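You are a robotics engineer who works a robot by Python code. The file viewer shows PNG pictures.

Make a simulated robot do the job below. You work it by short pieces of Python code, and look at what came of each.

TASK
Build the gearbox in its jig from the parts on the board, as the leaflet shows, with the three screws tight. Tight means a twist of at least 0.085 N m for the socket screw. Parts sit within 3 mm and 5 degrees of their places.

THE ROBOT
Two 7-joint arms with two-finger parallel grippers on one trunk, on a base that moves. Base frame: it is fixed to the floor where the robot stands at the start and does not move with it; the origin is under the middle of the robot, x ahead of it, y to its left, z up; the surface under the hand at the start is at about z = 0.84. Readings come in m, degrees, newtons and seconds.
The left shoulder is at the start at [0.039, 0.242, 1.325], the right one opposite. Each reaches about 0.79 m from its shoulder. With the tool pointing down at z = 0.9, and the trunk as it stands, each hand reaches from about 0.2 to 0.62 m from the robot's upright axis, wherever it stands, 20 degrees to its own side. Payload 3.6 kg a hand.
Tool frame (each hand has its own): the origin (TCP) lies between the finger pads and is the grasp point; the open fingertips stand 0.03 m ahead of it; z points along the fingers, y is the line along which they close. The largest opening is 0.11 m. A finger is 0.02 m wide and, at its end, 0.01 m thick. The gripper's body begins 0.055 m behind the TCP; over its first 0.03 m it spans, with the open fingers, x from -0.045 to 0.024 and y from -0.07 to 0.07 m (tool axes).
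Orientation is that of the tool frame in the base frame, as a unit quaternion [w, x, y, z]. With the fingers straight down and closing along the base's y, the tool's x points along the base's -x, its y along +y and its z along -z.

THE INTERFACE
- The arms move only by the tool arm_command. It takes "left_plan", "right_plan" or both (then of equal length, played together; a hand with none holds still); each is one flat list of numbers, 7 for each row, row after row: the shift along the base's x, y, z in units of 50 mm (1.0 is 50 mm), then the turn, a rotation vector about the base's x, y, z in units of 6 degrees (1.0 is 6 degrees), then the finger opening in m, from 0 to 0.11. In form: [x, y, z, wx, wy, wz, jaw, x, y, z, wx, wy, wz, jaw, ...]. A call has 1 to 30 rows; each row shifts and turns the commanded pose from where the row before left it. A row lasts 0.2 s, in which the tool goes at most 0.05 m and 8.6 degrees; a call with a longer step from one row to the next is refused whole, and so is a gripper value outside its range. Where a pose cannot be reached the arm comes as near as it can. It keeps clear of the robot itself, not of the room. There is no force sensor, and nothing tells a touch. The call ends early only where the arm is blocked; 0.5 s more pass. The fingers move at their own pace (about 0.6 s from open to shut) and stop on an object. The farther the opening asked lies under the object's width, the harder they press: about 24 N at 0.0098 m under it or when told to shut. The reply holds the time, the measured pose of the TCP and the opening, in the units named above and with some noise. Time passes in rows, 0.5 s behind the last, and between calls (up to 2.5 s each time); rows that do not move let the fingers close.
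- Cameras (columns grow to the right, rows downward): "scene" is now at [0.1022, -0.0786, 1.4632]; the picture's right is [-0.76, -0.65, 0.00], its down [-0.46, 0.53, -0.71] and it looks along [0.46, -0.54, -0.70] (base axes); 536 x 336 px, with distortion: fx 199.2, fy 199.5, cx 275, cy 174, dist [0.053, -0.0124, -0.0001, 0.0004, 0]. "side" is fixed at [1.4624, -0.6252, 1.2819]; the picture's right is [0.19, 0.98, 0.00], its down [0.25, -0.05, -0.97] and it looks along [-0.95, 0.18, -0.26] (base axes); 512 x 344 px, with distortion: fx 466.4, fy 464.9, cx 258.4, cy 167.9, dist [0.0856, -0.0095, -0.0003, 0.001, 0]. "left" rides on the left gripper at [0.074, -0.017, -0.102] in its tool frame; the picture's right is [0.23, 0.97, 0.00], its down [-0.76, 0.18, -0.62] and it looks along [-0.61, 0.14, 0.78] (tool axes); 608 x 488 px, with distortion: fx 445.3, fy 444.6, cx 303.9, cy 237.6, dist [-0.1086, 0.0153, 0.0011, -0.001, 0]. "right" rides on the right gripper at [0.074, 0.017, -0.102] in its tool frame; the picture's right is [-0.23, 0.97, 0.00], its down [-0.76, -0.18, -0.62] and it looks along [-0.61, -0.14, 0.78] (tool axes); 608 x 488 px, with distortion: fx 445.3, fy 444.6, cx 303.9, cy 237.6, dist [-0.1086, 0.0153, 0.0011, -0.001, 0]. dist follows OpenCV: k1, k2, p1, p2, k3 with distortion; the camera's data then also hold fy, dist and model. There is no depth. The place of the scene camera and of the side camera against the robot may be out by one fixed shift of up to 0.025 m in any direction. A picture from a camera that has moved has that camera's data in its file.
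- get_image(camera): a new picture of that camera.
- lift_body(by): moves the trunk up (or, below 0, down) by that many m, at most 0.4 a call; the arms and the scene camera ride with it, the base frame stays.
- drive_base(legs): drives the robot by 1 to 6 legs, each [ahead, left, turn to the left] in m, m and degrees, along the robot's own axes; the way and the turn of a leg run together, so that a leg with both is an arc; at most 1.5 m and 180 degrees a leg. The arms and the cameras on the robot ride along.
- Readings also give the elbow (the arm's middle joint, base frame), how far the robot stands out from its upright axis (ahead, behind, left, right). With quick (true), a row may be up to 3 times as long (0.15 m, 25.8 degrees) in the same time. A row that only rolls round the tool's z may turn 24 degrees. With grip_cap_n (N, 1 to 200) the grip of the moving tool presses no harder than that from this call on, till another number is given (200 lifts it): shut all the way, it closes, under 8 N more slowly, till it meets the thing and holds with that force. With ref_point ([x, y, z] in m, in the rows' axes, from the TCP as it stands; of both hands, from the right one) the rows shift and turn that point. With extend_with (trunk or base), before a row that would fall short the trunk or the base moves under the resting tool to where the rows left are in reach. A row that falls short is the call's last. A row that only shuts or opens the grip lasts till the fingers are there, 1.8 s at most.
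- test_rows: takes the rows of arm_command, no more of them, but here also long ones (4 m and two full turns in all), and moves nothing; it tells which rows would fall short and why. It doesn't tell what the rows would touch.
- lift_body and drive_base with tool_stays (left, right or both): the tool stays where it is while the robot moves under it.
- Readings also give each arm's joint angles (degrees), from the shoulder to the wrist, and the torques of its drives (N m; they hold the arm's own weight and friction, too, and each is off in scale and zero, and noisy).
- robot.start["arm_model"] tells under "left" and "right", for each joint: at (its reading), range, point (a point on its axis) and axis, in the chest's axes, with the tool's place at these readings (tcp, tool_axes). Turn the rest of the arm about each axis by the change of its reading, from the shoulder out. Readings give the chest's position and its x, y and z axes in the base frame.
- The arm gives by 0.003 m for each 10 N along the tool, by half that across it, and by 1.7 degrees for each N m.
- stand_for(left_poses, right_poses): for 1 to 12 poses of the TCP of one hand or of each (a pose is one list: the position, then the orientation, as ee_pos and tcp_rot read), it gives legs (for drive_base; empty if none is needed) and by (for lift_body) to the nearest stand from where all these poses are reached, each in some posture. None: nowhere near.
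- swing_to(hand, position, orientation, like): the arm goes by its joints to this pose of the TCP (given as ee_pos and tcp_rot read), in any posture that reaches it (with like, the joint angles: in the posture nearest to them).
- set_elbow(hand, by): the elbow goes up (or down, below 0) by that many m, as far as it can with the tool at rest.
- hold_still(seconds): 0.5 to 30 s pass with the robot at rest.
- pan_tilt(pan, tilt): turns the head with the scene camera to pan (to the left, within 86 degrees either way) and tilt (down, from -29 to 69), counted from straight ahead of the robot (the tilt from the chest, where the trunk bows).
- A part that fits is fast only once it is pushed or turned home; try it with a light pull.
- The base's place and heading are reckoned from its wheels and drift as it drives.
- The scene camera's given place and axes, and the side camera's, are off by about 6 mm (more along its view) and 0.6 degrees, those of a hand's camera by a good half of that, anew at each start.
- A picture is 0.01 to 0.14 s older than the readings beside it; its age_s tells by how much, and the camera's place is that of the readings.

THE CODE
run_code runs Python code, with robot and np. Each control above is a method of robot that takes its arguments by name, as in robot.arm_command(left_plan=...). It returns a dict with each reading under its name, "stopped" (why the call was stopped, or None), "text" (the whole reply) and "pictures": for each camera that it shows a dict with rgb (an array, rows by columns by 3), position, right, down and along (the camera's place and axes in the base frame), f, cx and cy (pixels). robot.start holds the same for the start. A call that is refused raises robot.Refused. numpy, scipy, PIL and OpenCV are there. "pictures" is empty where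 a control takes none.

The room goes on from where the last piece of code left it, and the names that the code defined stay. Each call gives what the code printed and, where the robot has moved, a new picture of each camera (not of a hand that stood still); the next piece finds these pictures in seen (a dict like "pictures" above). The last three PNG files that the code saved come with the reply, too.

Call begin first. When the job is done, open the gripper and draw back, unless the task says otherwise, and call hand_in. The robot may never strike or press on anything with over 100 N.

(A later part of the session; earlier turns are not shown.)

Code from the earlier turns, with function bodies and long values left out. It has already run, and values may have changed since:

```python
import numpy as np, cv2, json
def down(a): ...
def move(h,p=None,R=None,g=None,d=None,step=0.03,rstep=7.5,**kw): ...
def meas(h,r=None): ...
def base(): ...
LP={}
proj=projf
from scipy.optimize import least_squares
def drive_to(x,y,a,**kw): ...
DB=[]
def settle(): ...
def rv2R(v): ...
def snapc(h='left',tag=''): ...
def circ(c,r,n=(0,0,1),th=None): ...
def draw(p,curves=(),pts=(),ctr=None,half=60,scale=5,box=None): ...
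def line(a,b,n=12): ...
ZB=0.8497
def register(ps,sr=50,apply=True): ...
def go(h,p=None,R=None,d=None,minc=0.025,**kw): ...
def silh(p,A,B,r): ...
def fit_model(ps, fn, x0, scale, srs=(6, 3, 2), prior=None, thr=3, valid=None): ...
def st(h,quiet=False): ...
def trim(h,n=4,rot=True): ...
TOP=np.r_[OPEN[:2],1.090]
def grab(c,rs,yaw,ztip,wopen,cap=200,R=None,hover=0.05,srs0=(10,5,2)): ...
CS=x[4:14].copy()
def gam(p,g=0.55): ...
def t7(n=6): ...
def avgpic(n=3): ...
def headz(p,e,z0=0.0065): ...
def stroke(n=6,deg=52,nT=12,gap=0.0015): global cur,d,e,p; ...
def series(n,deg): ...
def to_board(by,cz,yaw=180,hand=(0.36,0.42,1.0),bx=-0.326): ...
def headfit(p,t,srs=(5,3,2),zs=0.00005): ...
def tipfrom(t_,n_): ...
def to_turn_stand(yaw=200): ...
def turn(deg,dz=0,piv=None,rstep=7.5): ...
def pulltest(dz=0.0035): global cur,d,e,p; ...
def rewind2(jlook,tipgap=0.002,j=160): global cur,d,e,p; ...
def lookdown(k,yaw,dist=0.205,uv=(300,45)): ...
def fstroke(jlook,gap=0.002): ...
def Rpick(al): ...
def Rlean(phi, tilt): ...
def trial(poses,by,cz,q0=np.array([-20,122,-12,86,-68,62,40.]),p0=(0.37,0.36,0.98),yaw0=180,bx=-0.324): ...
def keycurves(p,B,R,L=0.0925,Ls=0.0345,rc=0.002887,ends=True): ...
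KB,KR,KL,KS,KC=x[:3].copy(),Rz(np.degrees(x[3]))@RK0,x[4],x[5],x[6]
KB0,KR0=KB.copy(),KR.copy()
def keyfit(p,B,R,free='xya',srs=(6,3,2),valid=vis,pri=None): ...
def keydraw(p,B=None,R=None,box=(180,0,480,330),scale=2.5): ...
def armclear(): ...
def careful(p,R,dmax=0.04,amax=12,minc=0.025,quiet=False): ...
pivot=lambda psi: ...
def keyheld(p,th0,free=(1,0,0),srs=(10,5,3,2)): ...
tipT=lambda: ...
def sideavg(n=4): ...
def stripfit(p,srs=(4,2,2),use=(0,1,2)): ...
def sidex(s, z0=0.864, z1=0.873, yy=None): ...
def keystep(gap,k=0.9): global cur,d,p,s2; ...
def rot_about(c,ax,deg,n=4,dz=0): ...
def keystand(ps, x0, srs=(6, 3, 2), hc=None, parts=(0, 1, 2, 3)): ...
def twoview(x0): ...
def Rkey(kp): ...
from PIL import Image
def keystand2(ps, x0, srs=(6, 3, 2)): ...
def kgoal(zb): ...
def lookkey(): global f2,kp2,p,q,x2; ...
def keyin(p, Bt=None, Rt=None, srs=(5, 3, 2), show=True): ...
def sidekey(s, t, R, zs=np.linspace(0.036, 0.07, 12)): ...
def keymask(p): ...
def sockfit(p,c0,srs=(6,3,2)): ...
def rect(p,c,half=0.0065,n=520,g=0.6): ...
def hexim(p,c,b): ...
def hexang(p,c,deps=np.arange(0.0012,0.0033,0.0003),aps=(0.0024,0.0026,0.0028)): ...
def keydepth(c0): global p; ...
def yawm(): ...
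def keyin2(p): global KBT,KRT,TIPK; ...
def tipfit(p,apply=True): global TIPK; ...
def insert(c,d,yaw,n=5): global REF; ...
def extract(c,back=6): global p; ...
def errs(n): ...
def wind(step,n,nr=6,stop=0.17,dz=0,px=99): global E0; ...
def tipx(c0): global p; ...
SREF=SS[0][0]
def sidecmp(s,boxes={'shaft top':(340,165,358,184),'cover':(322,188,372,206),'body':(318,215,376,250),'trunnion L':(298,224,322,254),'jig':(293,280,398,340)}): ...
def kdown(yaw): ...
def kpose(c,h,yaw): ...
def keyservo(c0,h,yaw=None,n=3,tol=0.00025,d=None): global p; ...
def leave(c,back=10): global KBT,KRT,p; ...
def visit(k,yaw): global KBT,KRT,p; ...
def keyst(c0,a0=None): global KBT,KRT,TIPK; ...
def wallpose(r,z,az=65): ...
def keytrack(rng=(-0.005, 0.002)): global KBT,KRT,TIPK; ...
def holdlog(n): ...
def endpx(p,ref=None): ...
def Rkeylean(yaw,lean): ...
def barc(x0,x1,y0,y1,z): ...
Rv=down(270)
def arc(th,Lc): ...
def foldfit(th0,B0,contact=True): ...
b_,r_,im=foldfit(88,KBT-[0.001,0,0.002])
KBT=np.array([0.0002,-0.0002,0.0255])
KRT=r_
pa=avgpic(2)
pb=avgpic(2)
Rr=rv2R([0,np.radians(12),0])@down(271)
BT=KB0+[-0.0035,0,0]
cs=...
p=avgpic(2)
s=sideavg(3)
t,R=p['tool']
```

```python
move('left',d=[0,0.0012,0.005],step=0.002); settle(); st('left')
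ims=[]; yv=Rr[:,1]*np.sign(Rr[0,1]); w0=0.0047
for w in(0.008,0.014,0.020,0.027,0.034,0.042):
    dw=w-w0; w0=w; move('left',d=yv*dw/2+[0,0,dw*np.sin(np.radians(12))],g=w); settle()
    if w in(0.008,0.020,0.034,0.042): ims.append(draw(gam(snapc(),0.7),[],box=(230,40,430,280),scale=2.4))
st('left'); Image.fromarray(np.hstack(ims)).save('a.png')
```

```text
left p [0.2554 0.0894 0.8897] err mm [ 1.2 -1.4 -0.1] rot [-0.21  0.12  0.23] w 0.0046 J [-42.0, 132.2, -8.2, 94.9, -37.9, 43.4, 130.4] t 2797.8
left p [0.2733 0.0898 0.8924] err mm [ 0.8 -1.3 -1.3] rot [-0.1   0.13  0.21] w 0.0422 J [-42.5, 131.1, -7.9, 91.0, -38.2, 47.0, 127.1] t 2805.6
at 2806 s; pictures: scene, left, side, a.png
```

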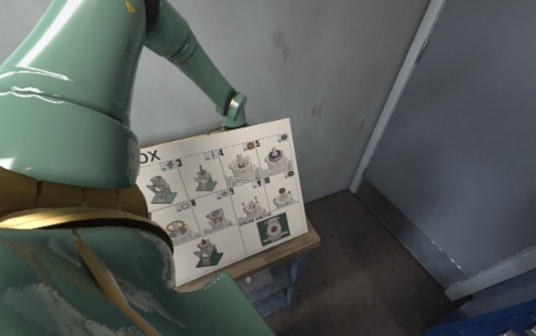

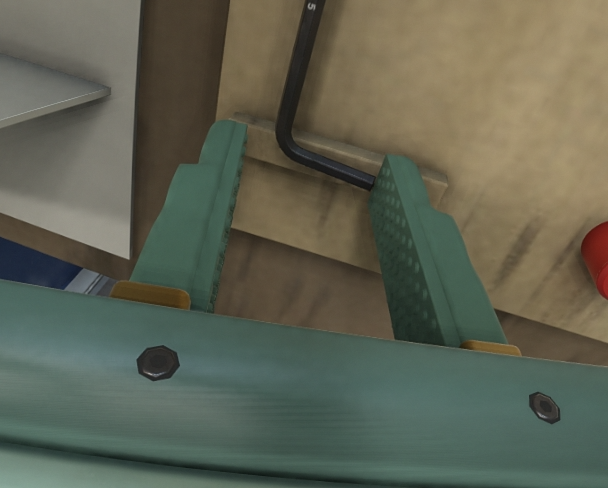

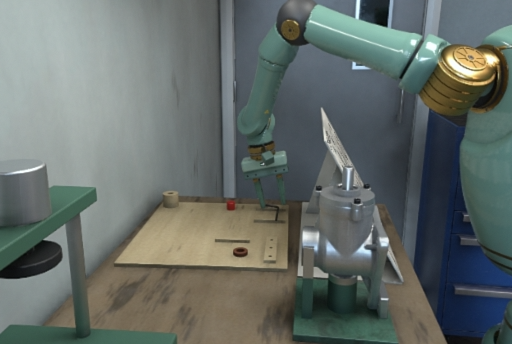

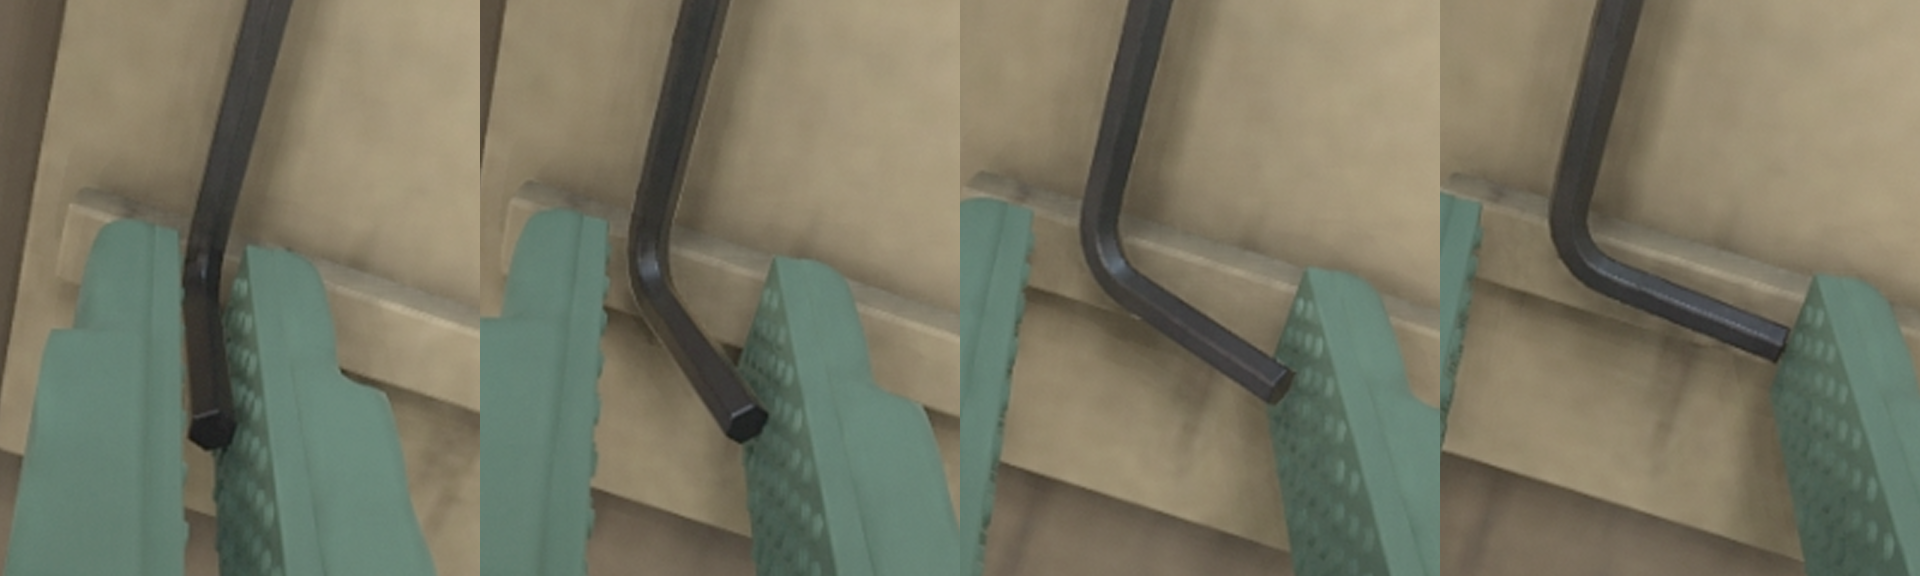

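```python
move('left',d=yv*0.004+[0,0,0.0017],g=0.050); settle(); go('left',d=[0.008,0,0.05],step=0.008); go('left',[0.31,0.12,0.96],down(200),g=0.08); settle(); st('left')
p=avgpic(3); B1,R1,cv=keyfit(p,KB0+[0.001,-0.001,0],KR0,srs=(9,5,3,2)); print(np.round((B1-KB0)*1000,1))
Image.fromarray(draw(gam(p,0.7),cv,box=(0,0,608,400),scale=2.5)).save('a.png')
```

```text
left p [0.3097 0.1175 0.9587] err mm [-0.3 -2.5 -1.3] rot [ 0.32  0.35 -0.14] w 0.0803 J [-21.2, 127.8, -16.3, 99.0, -64.1, 50.1, 72.2] t 2811.7
fit med 0.06 inl 65/67
key shift [-0.88  0.05  0.  ] rot [ 0.   -0.   -0.18]
[ 0.1 -1.   0. ]
at 2812 s; pictures: scene, left, side, a.png
```

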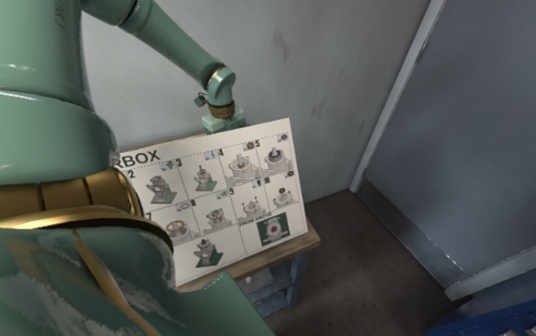

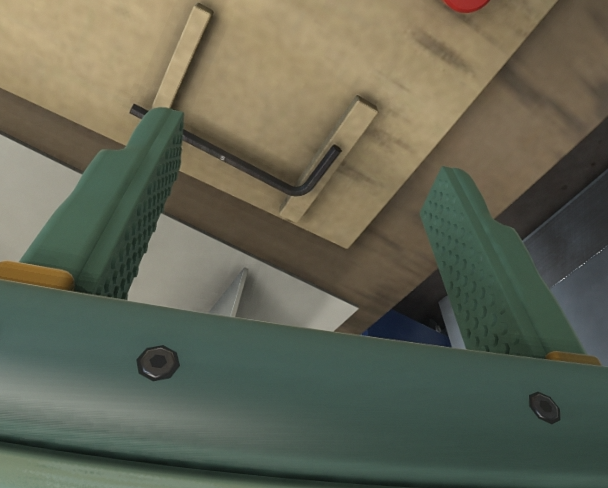

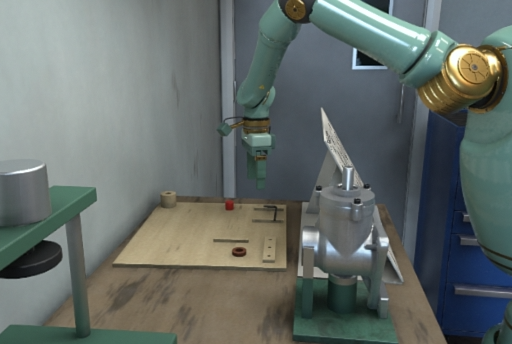

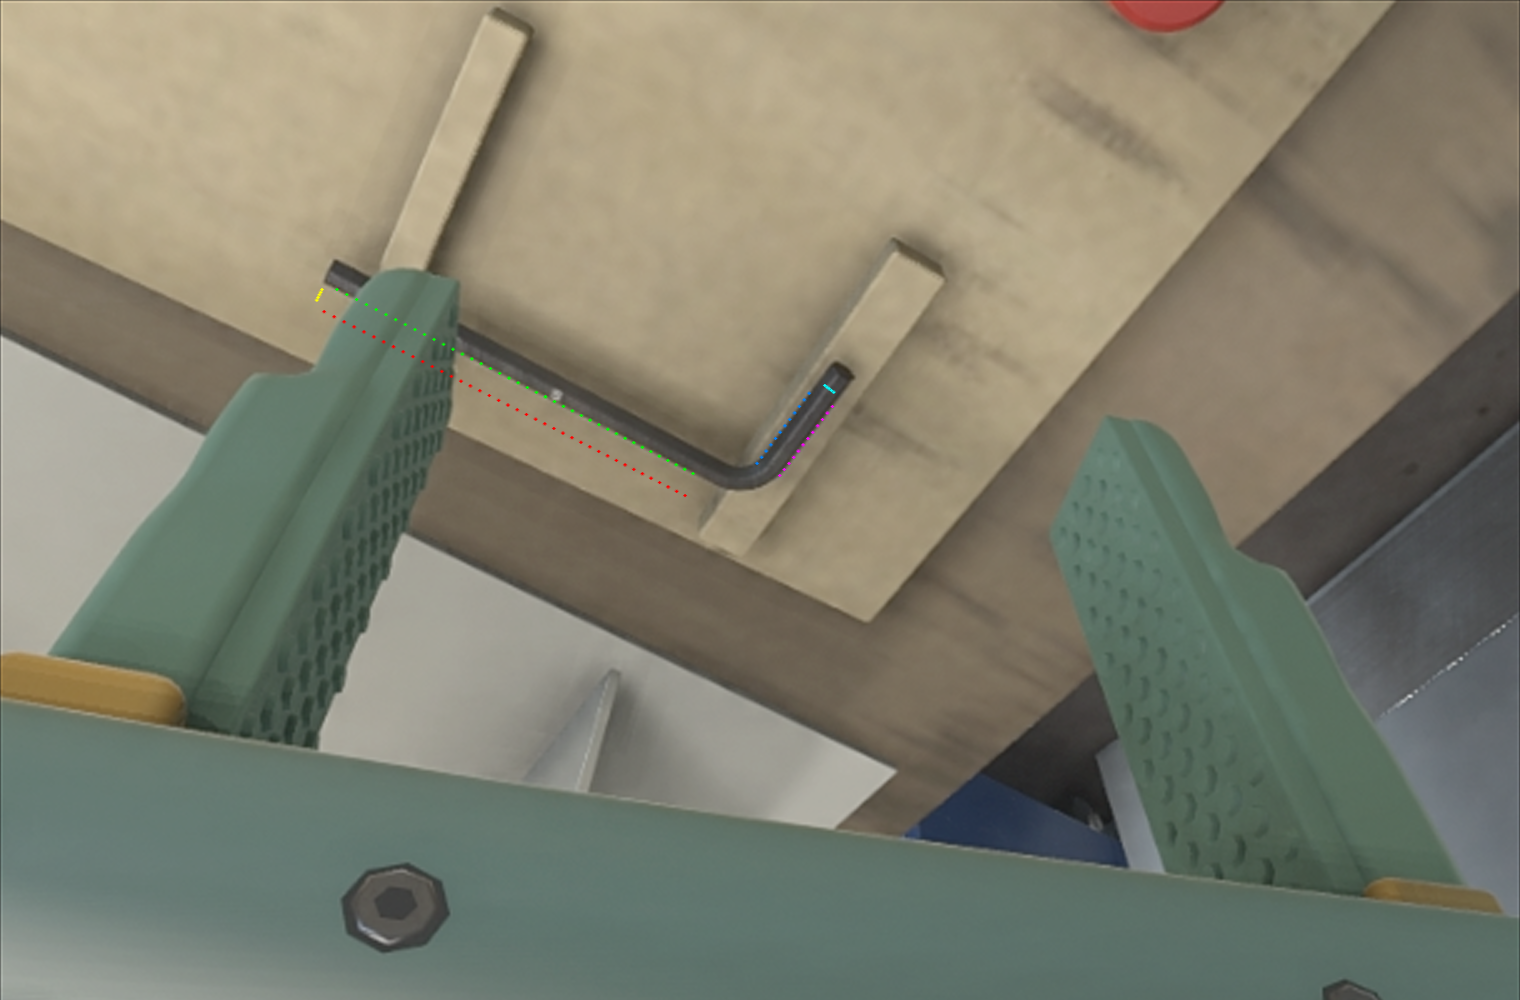

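```python
s=sideavg(4)
g=lambda p:cv2.GaussianBlur(p['rgb'].astype(np.float32).mean(2),(0,0),0.7); a_=g(SREF); b__=g(s)
def shiftpx(box):
    u0,v0,u1,v1=box; r=cv2.matchTemplate(b__[v0-6:v1+6,u0-10:u1+10],a_[v0:v1,u0:u1],cv2.TM_CCOEFF_NORMED); j,i=np.unravel_index(r.argmax(),r.shape); sp=lambda a,b,c:0.5*(a-c)/(a-2*b+c-1e-9)
    return np.array([i-10+sp(*r[j,i-1:i+2]),j-6+sp(*r[j-1:j+2,i])]),r.max()
def onplane(p,uv,z):
    f=lambda y:proj(p,np.array([y[0],y[1],z]))[0]-uv
    return least_squares(f,[0.3,0.3],x_scale=0.01).x
for k,box,z in(('seal',(232,246,251,259),0.855),('cap',(226,198,239,212),0.86),('block',(165,190,183,208),0.865),('strip',(263,244,280,263),0.855),('corner',(116,258,130,268),0.85)):
    d_,sc=shiftpx(box); c_=np.array([(box[0]+box[2])/2,(box[1]+box[3])/2]); A=onplane(s,c_,z); print(k,np.round(A,3),np.round(d_,2),'mm',np.round((onplane(s,c_+d_,z)-A)*1000,1),'%.2f'%sc)
Image.fromarray(np.vstack([draw(SREF,[],box=(105,180,305,275),scale=6),draw(s,[],box=(105,180,305,275),scale=6)])).save('a.png')
```

```text
seal [0.315 0.358] [-2.28 -0.42] mm [ 4.9 -1.5] 0.97
cap [0.373 0.097] [-3.09  0.23] mm [7.7 2.3] 0.96
block [0.531 0.078] [-4.74  0.33] mm [11.7  3.5] 0.96
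strip [0.254 0.357] [-2.13 -0.48] mm [ 4.4 -1.8] 0.89
corner [0.54  0.412] [-2.06  1.04] mm [2.3 4.5] 0.99
at 2812 s; pictures: a.png
```

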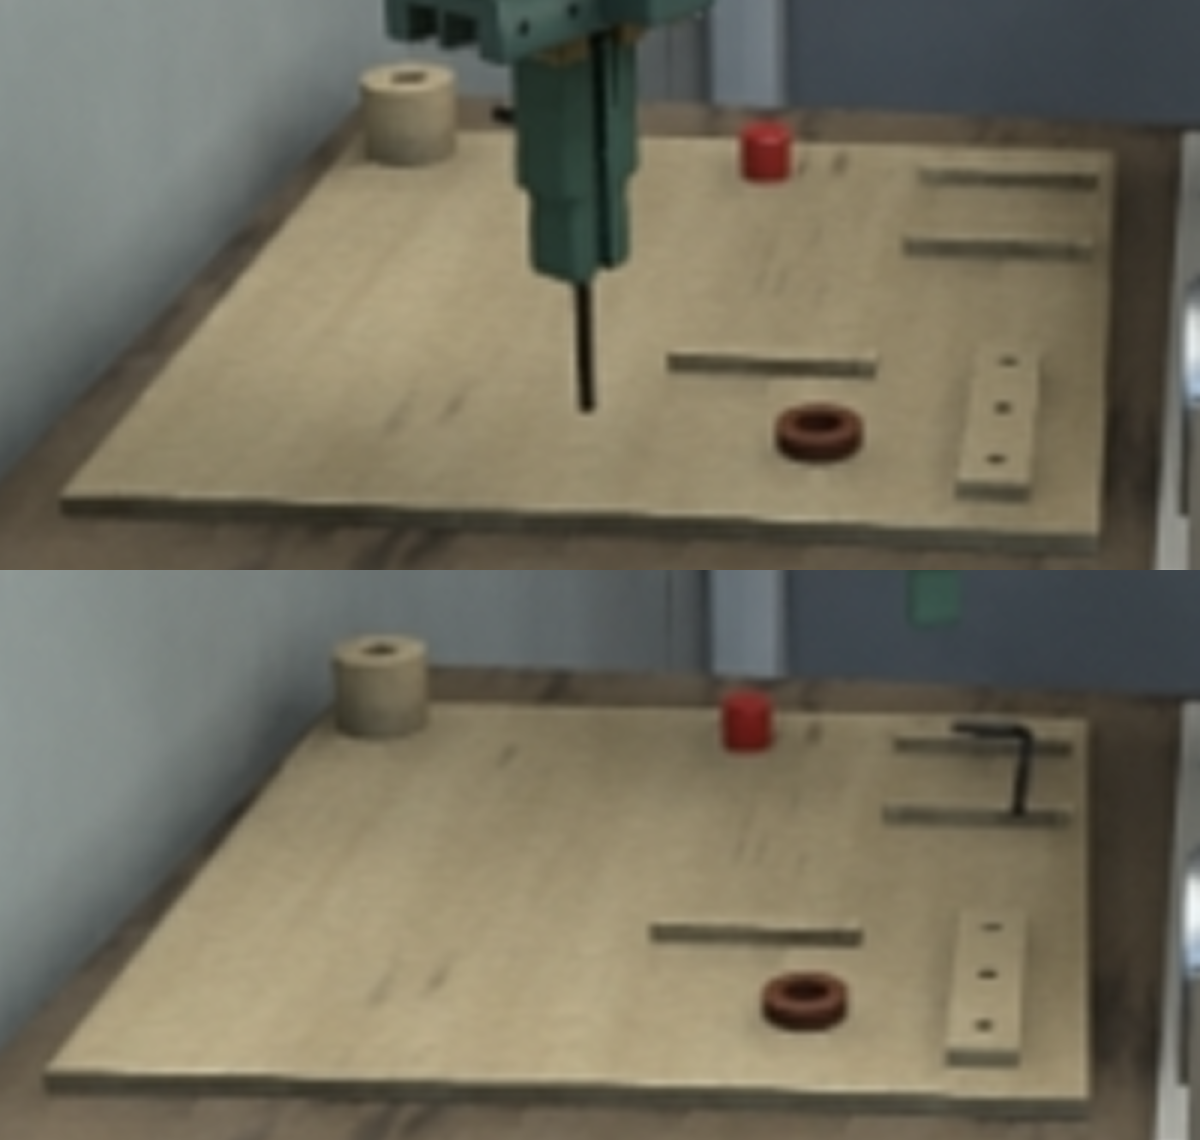

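```python
print(LP.keys(),[type(v) for v in LP.values()])
for i in range(min(24,len(DB))): q=DB[i]; print(i,q.get('tag'),q['h'],np.round(q['position'],2),np.round(q['along'],2))
th=[cv2.resize(DB[i]['rgb'],(304,244)) for i in range(18)]
Image.fromarray(np.vstack([np.hstack(th[i:i+6]) for i in(0,6,12)])).save('a.png')
```

```text
dict_keys(['a', 'b', 'c', 'a2', 'b2', 'c2']) [<class 'dict'>, <class 'dict'>, <class 'dict'>, <class 'dict'>, <class 'dict'>, <class 'dict'>]
0  left [0.09 0.5  1.35] [ 0.51 -0.37 -0.78]
1 jig left [0.03 0.45 1.18] [ 0.5   0.1  -0.86]
2 jig left [0.05 0.52 1.18] [ 0.43 -0.28 -0.86]
3 jig left [0.11 0.57 1.18] [ 0.1  -0.5  -0.86]
4 jig left [0.19 0.55 1.18] [-0.28 -0.42 -0.86]
5 cal left [0.12 0.67 1.2 ] [ 0.14 -0.5  -0.86]
6 cal left [0.13 0.57 1.21] [-0.03 -0.33 -0.94]
7 cal left [0.18 0.61 1.2 ] [-0.33 -0.35 -0.88]
8 cal left [0.25 0.6  1.18] [-0.49 -0.14 -0.86]
9 cal left [0.31 0.56 1.17] [-0.57 -0.21 -0.8 ]
10 cal left [0.19 0.8  1.14] [-0.22 -0.65 -0.73]
11 cal left [0.05 0.77 1.13] [ 0.29 -0.67 -0.68]
12 cal left [0.14 0.61 1.2 ] [ 0.17 -0.34 -0.92]
13 cal left [0.1  0.56 1.2 ] [ 0.38  0.14 -0.91]
14 cal left [0.07 0.53 1.2 ] [ 0.33  0.35 -0.88]
15 cal left [0.05 0.75 1.22] [ 0.27 -0.48 -0.84]
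16 fing left [0.19 0.69 1.2 ] [ 0.14 -0.6  -0.78]
17 fing left [0.19 0.69 1.2 ] [ 0.14 -0.6  -0.78]
18 fing left [0.19 0.69 1.2 ] [ 0.14 -0.6  -0.78]
19 fing left [0.19 0.69 1.2 ] [ 0.14 -0.61 -0.78]
20 fing left [0.19 0.69 1.2 ] [ 0.14 -0.6  -0.79]
21 house left [0.35 0.46 1.11] [ 0.56 -0.69 -0.46]
22 house left [0.29 0.34 1.17] [ 0.75 -0.27 -0.6 ]
23 house left [0.3  0.23 1.18] [ 0.74  0.14 -0.66]
at 2812 s; pictures: a.png
```

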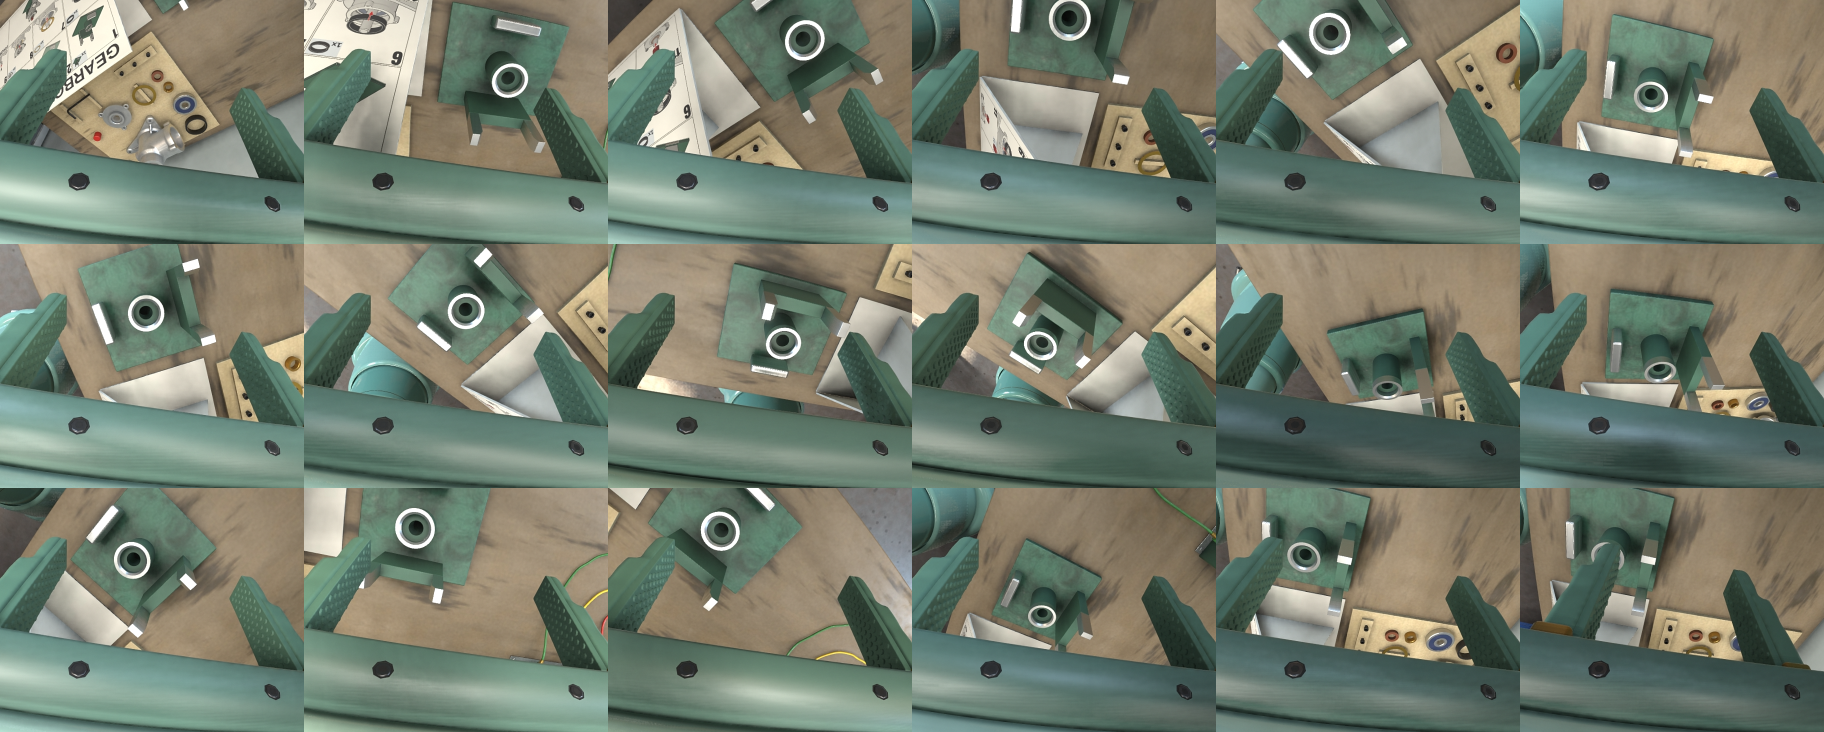

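```python
th=[LP[k]['rgb'] for k in LP]
Image.fromarray(np.vstack([np.hstack(th[:3]),np.hstack(th[3:])])).save('a.png')
```

```text
at 2812 s; pictures: a.png
```

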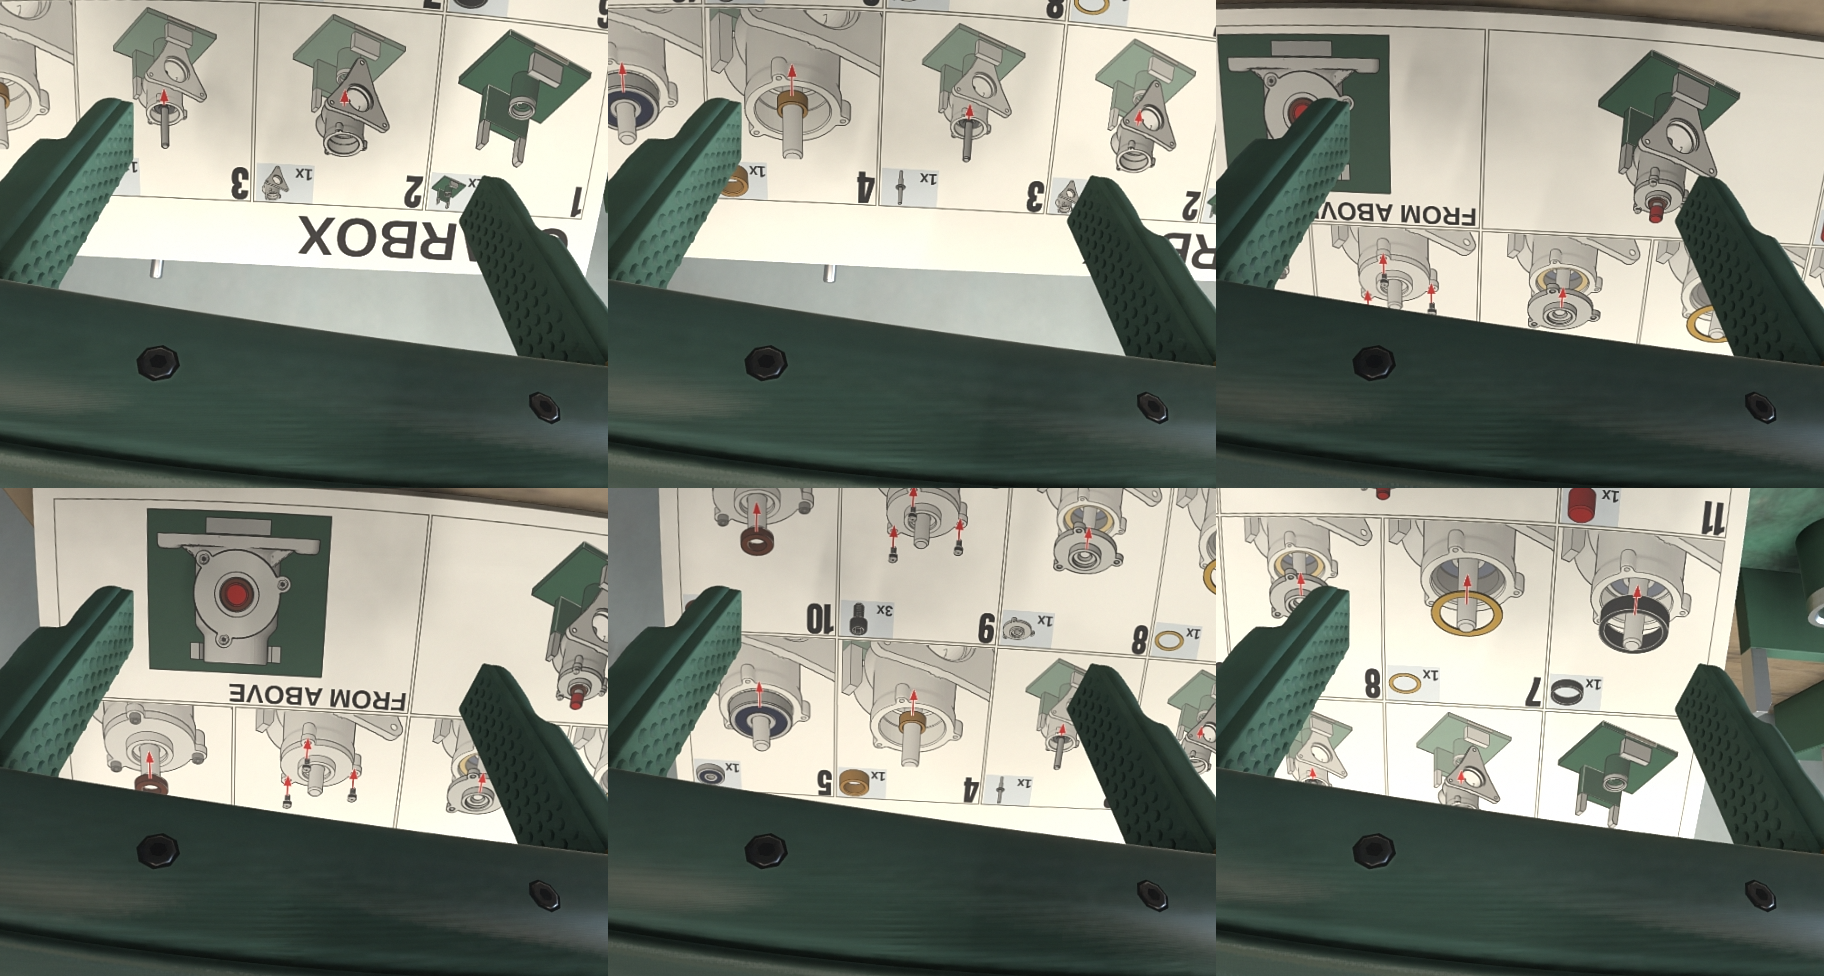

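```python
def crop(k,box,sc=7): return np.rot90(draw(LP[k],[],box=box,scale=sc),2)
Image.fromarray(np.hstack([crop('b2',(100,0,200,90),6),crop('c',(390,140,490,230),6),crop('a2',(185,60,285,150),6)])).save('b.png')
CAP=np.array([0.380,0.093,0.868]); CV=[]
for pos,yw in(([0.375,0.10,0.95],200),([0.375,0.11,0.95],270),([0.36,0.09,0.95],150)):
    go('left',pos,down(yw),g=0.08); settle(); st('left'); CV.append(avgpic(2))
Image.fromarray(np.hstack([draw(gam(q,0.8),[circ(CAP,0.01)],ctr=CAP,half=50,scale=6) for q in CV])).save('a.png')
```

```text
left p [0.3752 0.0971 0.9487] err mm [ 0.2 -2.9 -1.3] rot [0.31 0.09 0.02] w 0.0803 J [-35.9, 124.4, -4.5, 78.2, -60.4, 59.4, 57.6] t 2813.2
left p [0.3756 0.1084 0.9488] err mm [ 0.6 -1.6 -1.2] rot [-0.25  0.2   0.24] w 0.0803 J [-35.5, 130.8, -14.8, 80.0, -43.9, 52.5, 120.7] t 2816.0
left p [0.3605 0.0889 0.9493] err mm [ 0.5 -1.1 -0.7] rot [ 0.32 -0.05 -0.02] w 0.0803 J [-34.8, 122.6, -0.9, 81.7, -67.6, 60.6, 13.7] t 2820.1
at 2820 s; pictures: scene, left, side, b.png, a.png
```

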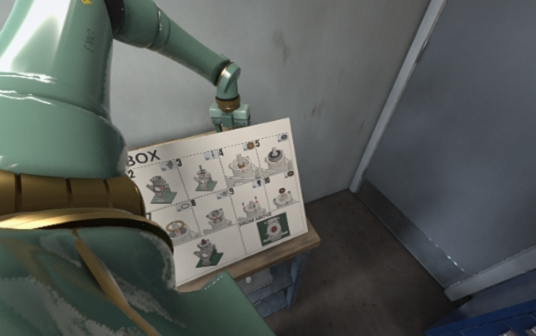

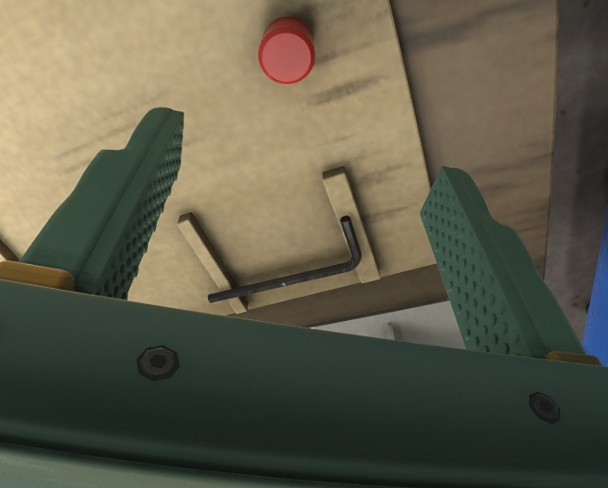

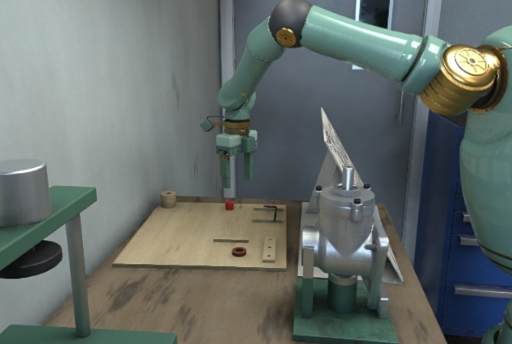

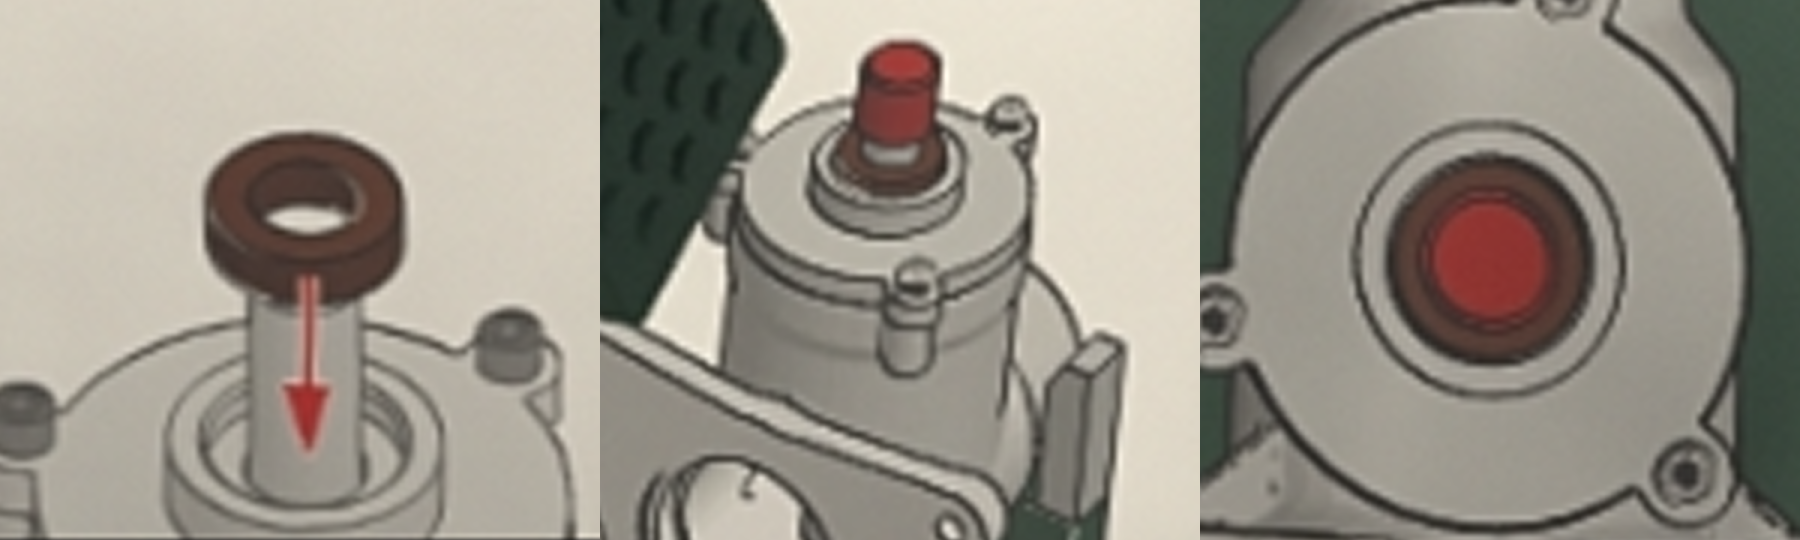

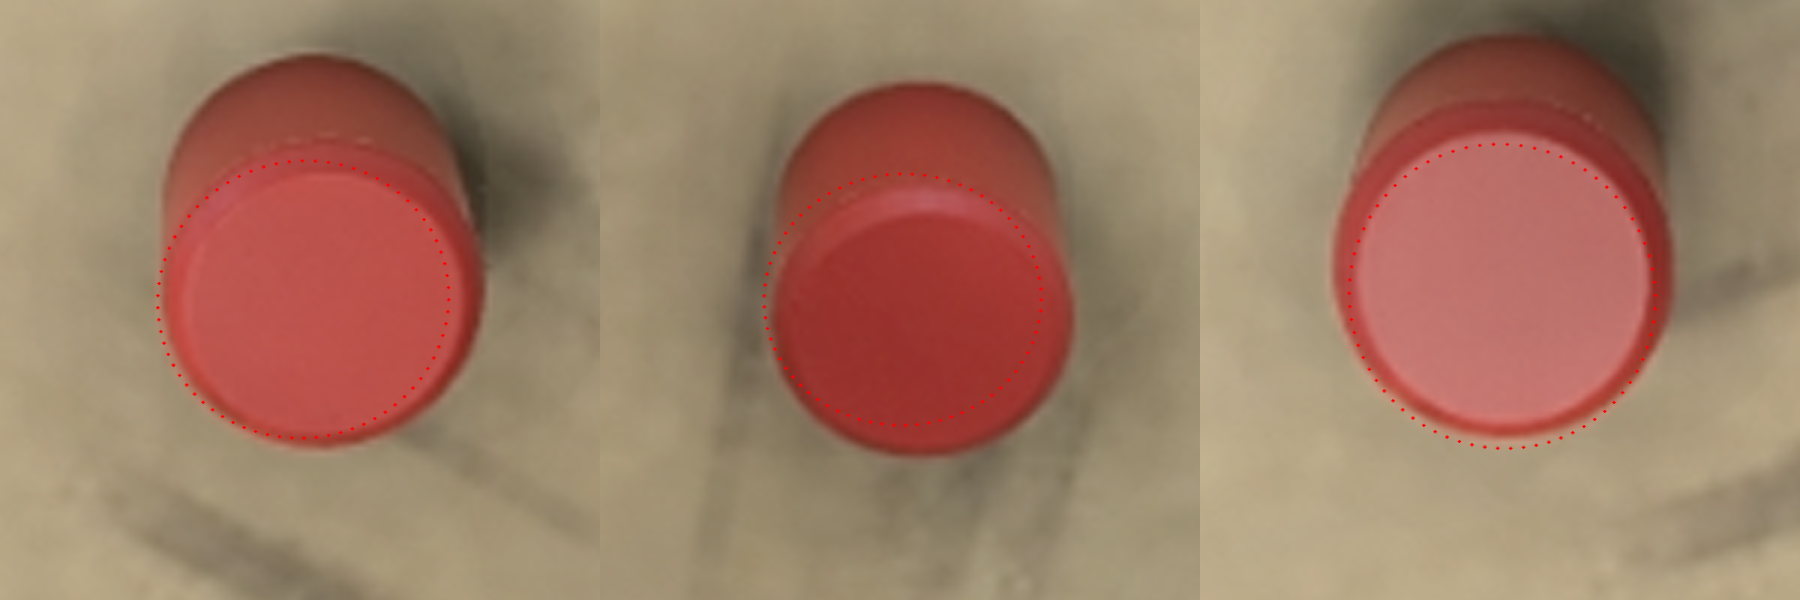

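```python
def capcurves(p,c,r=0.011,h=0.02,rt=0.0095,hc=0.0015,n=(0,0,1.)):
    n=np.array(n,float); v=p['position']-c; v=v-n*(v@n); v/=np.linalg.norm(v); w=np.cross(n,v)
    A=lambda c_,r_,a0,a1,k:c_+r_*(np.cos(np.radians(np.linspace(a0,a1,k)))[:,None]*v+np.sin(np.radians(np.linspace(a0,a1,k)))[:,None]*w)
    return [(circ(c,rt,n),0),(A(c-n*hc,r,105,255,30),0),(A(c-n*h,r,-70,70,30),0)]+[(L_,0) for L_ in silh(p,c-n*(hc+0.001),c-n*(h-0.001),r)]
def fc(p,y):
    k=[i for i,v in enumerate(CV) if v is p][0]; return capcurves(p,np.array([y[0],y[1],ZB+y[2]])+y[6+3*k:9+3*k],y[3],y[2],y[4],y[5])
y=fit_model(CV,fc,np.r_[0.3805,0.092,0.02,0.011,0.0095,0.0015,np.zeros(9)],[.001]*15,srs=(6,3,2),prior=[.01]*5+[.001]+[.0005]*9); print(np.round(y*1000,2))
CAP=np.array([y[0],y[1],ZB+y[2]]); CG=y[[3,2,4,5]]
Image.fromarray(np.hstack([draw(gam(q,0.8),[a for a,_ in fc(q,y)],ctr=CAP,half=50,scale=6) for q in CV])).save('b.png')
SEAL=np.array([0.3214,0.3525,0.858]); SV=[]; go('left',[0.35,0.2,0.98],down(180))
for pos,yw in(([0.325,0.35,0.94],180),([0.33,0.35,0.94],250),([0.335,0.35,0.94],140)):
    go('left',pos,down(yw),g=0.08); settle(); st('left'); print(armclear()); SV.append(avgpic(2))
Image.fromarray(np.hstack([draw(gam(q,0.8),[circ(SEAL,0.015),circ(SEAL,0.0087)],ctr=SEAL,half=50,scale=6) for q in SV])).save('a.png')
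```

```text
fit med 0.10 inl 442/472
[381.73  92.07  19.34  10.95  10.91   0.2   -0.4    0.22   0.25   0.08  -0.44  -0.76   0.29   0.16   0.53]
left p [0.3259 0.3488 0.9391] err mm [ 0.9 -1.2 -0.9] rot [-0.04  0.32  0.3 ] w 0.0803 J [20.4, 125.7, -73.2, 106.5, -61.4, 39.9, 26.1] t 2823.7
0.08724357032357834
left p [0.3287 0.3491 0.9389] err mm [-1.3 -0.9 -1.1] rot [-0.34  0.13  0.07] w 0.0803 J [7.0, 128.1, -69.4, 105.6, -41.8, 33.0, 84.2] t 2826.7
0.09283954000506871
left p [0.3352 0.3476 0.9385] err mm [ 0.2 -2.4 -1.5] rot [0.35 0.08 0.3 ] w 0.0803 J [25.6, 123.8, -74.0, 104.4, -68.3, 44.9, -11.8] t 2830.7
0.09066573631763643
at 2831 s; pictures: scene, left, side, b.png, a.png
```

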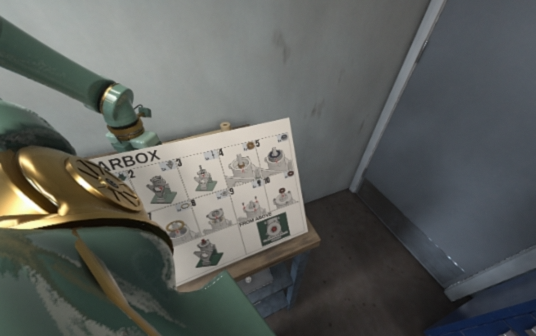

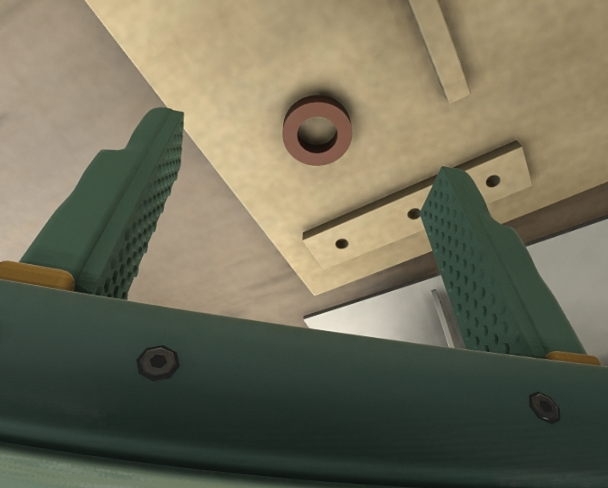

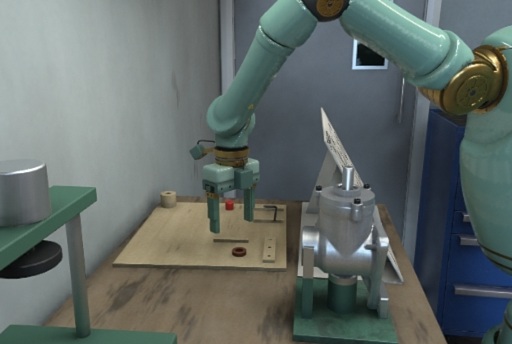

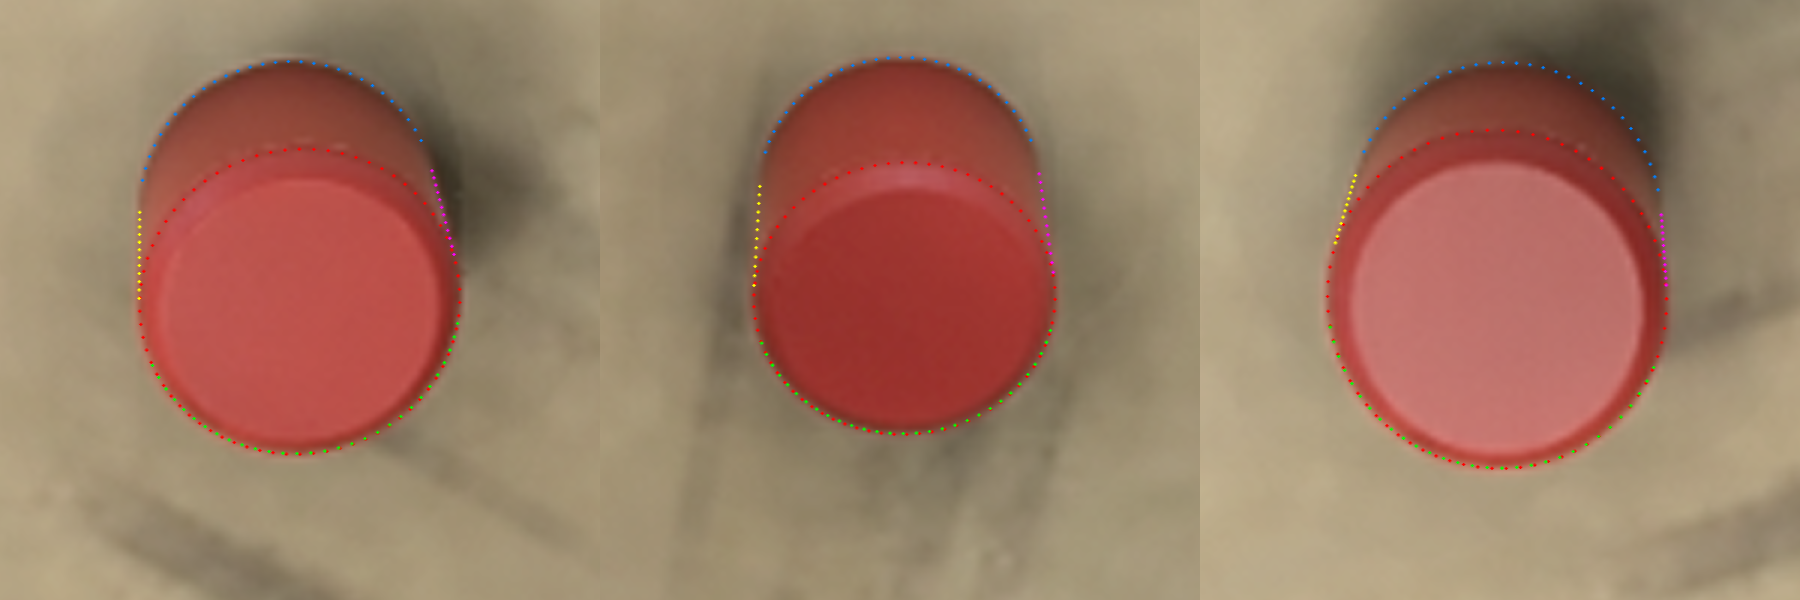

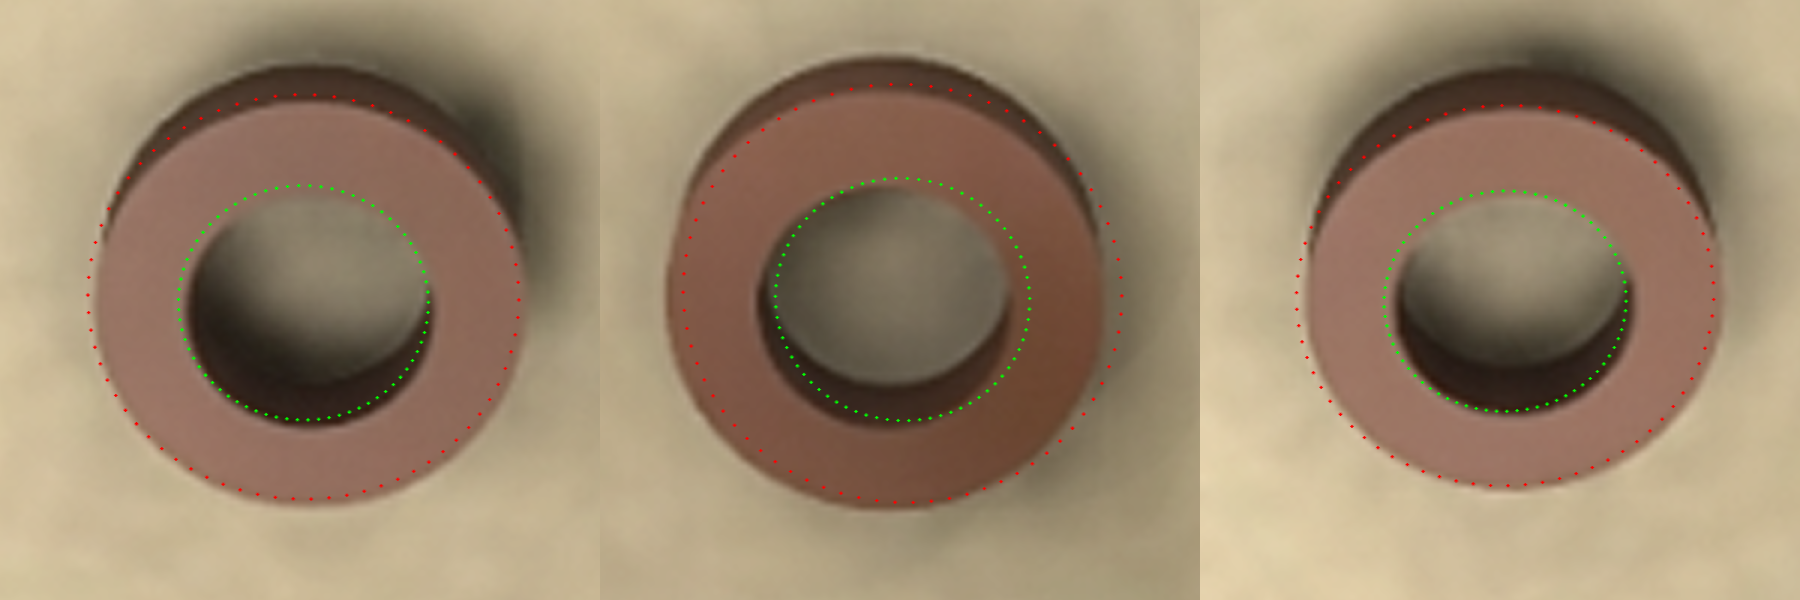

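```python
def sealcurves(p,c,ro=0.015,ri=0.0086,h=0.007,n=(0,0,1.)):
    n=np.array(n,float); v=p['position']-c; v=v-n*(v@n); v/=np.linalg.norm(v); w=np.cross(n,v)
    A=lambda c_,r_,a0,a1,k:c_+r_*(np.cos(np.radians(np.linspace(a0,a1,k)))[:,None]*v+np.sin(np.radians(np.linspace(a0,a1,k)))[:,None]*w)
    return [(circ(c,ro,n),0),(circ(c,ri,n),0),(A(c-n*h,ro,-55,55,30),0),(A(c-n*h,ri,135,225,16),0)]
def fs_(p,y):
    k=[i for i,v in enumerate(SV) if v is p][0]; return sealcurves(p,y[:3]+y[6+3*k:9+3*k],y[3],y[4],y[5])
y=fit_model(SV,fs_,np.r_[0.3208,0.3522,0.8572,0.015,0.0086,0.007,np.zeros(9)],[.001]*15,srs=(3,2,2),prior=[.01]*6+[.0005]*9); print(np.round(y*1000,2))
SEAL=y[:3].copy(); SG=y[3:6].copy()
Image.fromarray(np.hstack([draw(gam(q,0.8),[a for a,_ in fs_(q,y)],ctr=SEAL,half=50,scale=6) for q in SV])).save('a.png'); print(CS); print(TOP)
```

```text
fit med 0.06 inl 550/565
[320.35 351.93 857.24  15.15   8.73   7.91   0.2   -0.12  -0.03  -0.33  -0.12   0.05   0.11   0.26  -0.02]
[ 0.0408  0.021   0.0099  0.0161  0.0093  0.005   0.0445  0.003   0.0073 -0.0002]
[0.1294 0.5347 1.09  ]
at 2831 s; pictures: a.png
```

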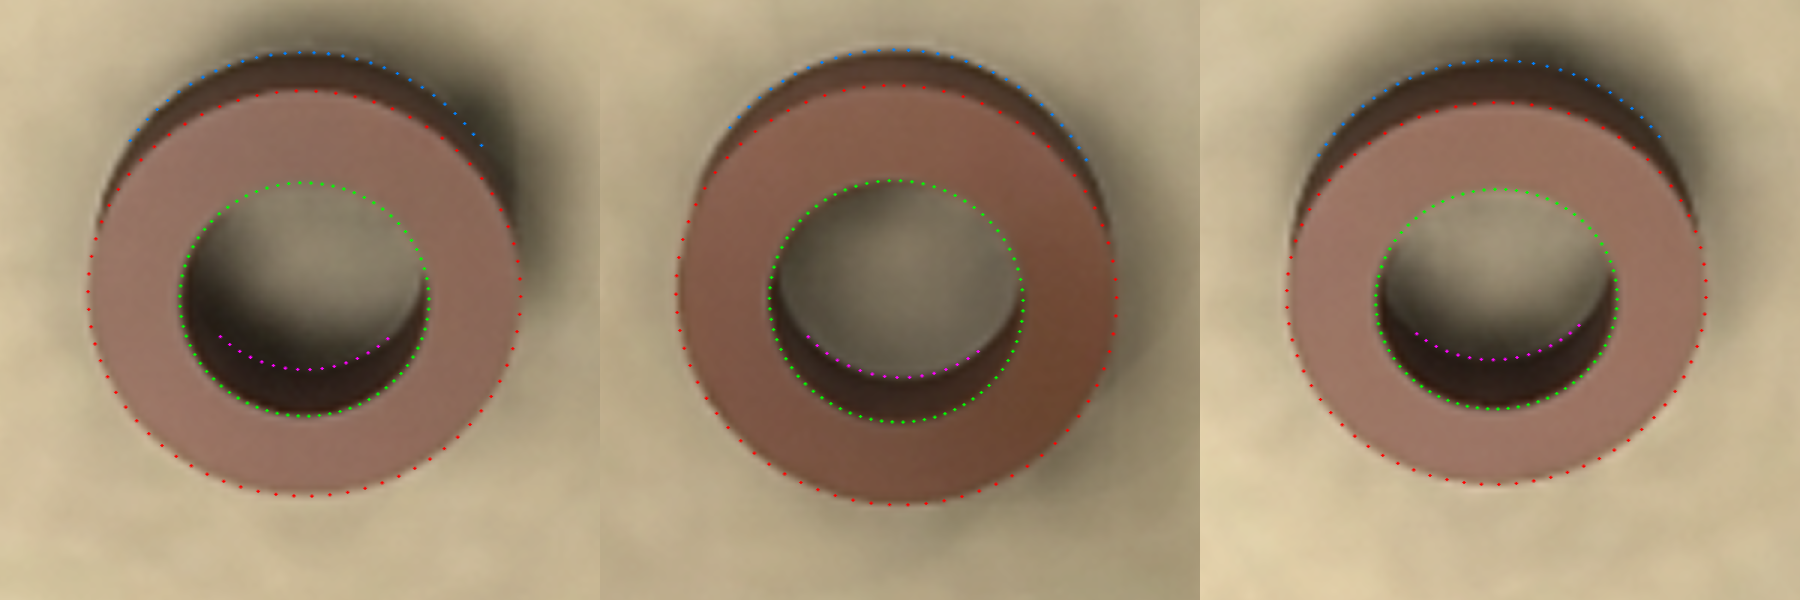

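```python
RS=[(0.01512,0,0),(0.00872,0,0)]
p,c,d,ez,zt=grab(SEAL,RS,200,SEAL[2]-0.0047,0.05,srs0=(4,2,2))
print(d,ez,zt); Image.fromarray(draw(gam(p,0.8),[circ(c,0.01512),circ(c,0.00872)],ctr=c,half=90,scale=4)).save('a.png')
```

```text
left p [0.3209 0.3504 0.928 ] err mm [ 0.6 -1.5 -2.7] rot [0.11 0.2  0.43] w 0.05 J [16.9, 125.5, -72.9, 107.4, -58.4, 35.8, 46.4] t 2832.6
fit med 0.07 inl 140/142
part [320.5 351.9 857.2] offset [-0.18  1.38] tcp z 928.8
fit med 0.17 inl 142/145
part [319.6 352.1 857.2] offset [-0.05  0.29] tcp z 897.2
left p [0.3194 0.3511 0.8973] err mm [-0.7 -2.2 -1.4] rot [0.06 0.36 0.18] w 0.05 J [14.3, 120.9, -73.1, 105.5, -59.6, 31.7, 49.1] t 2834.9
[-0.0001  0.0003  0.    ] -0.0017117768197175698 0.8807419571932559
at 2835 s; pictures: scene, left, side, a.png
```

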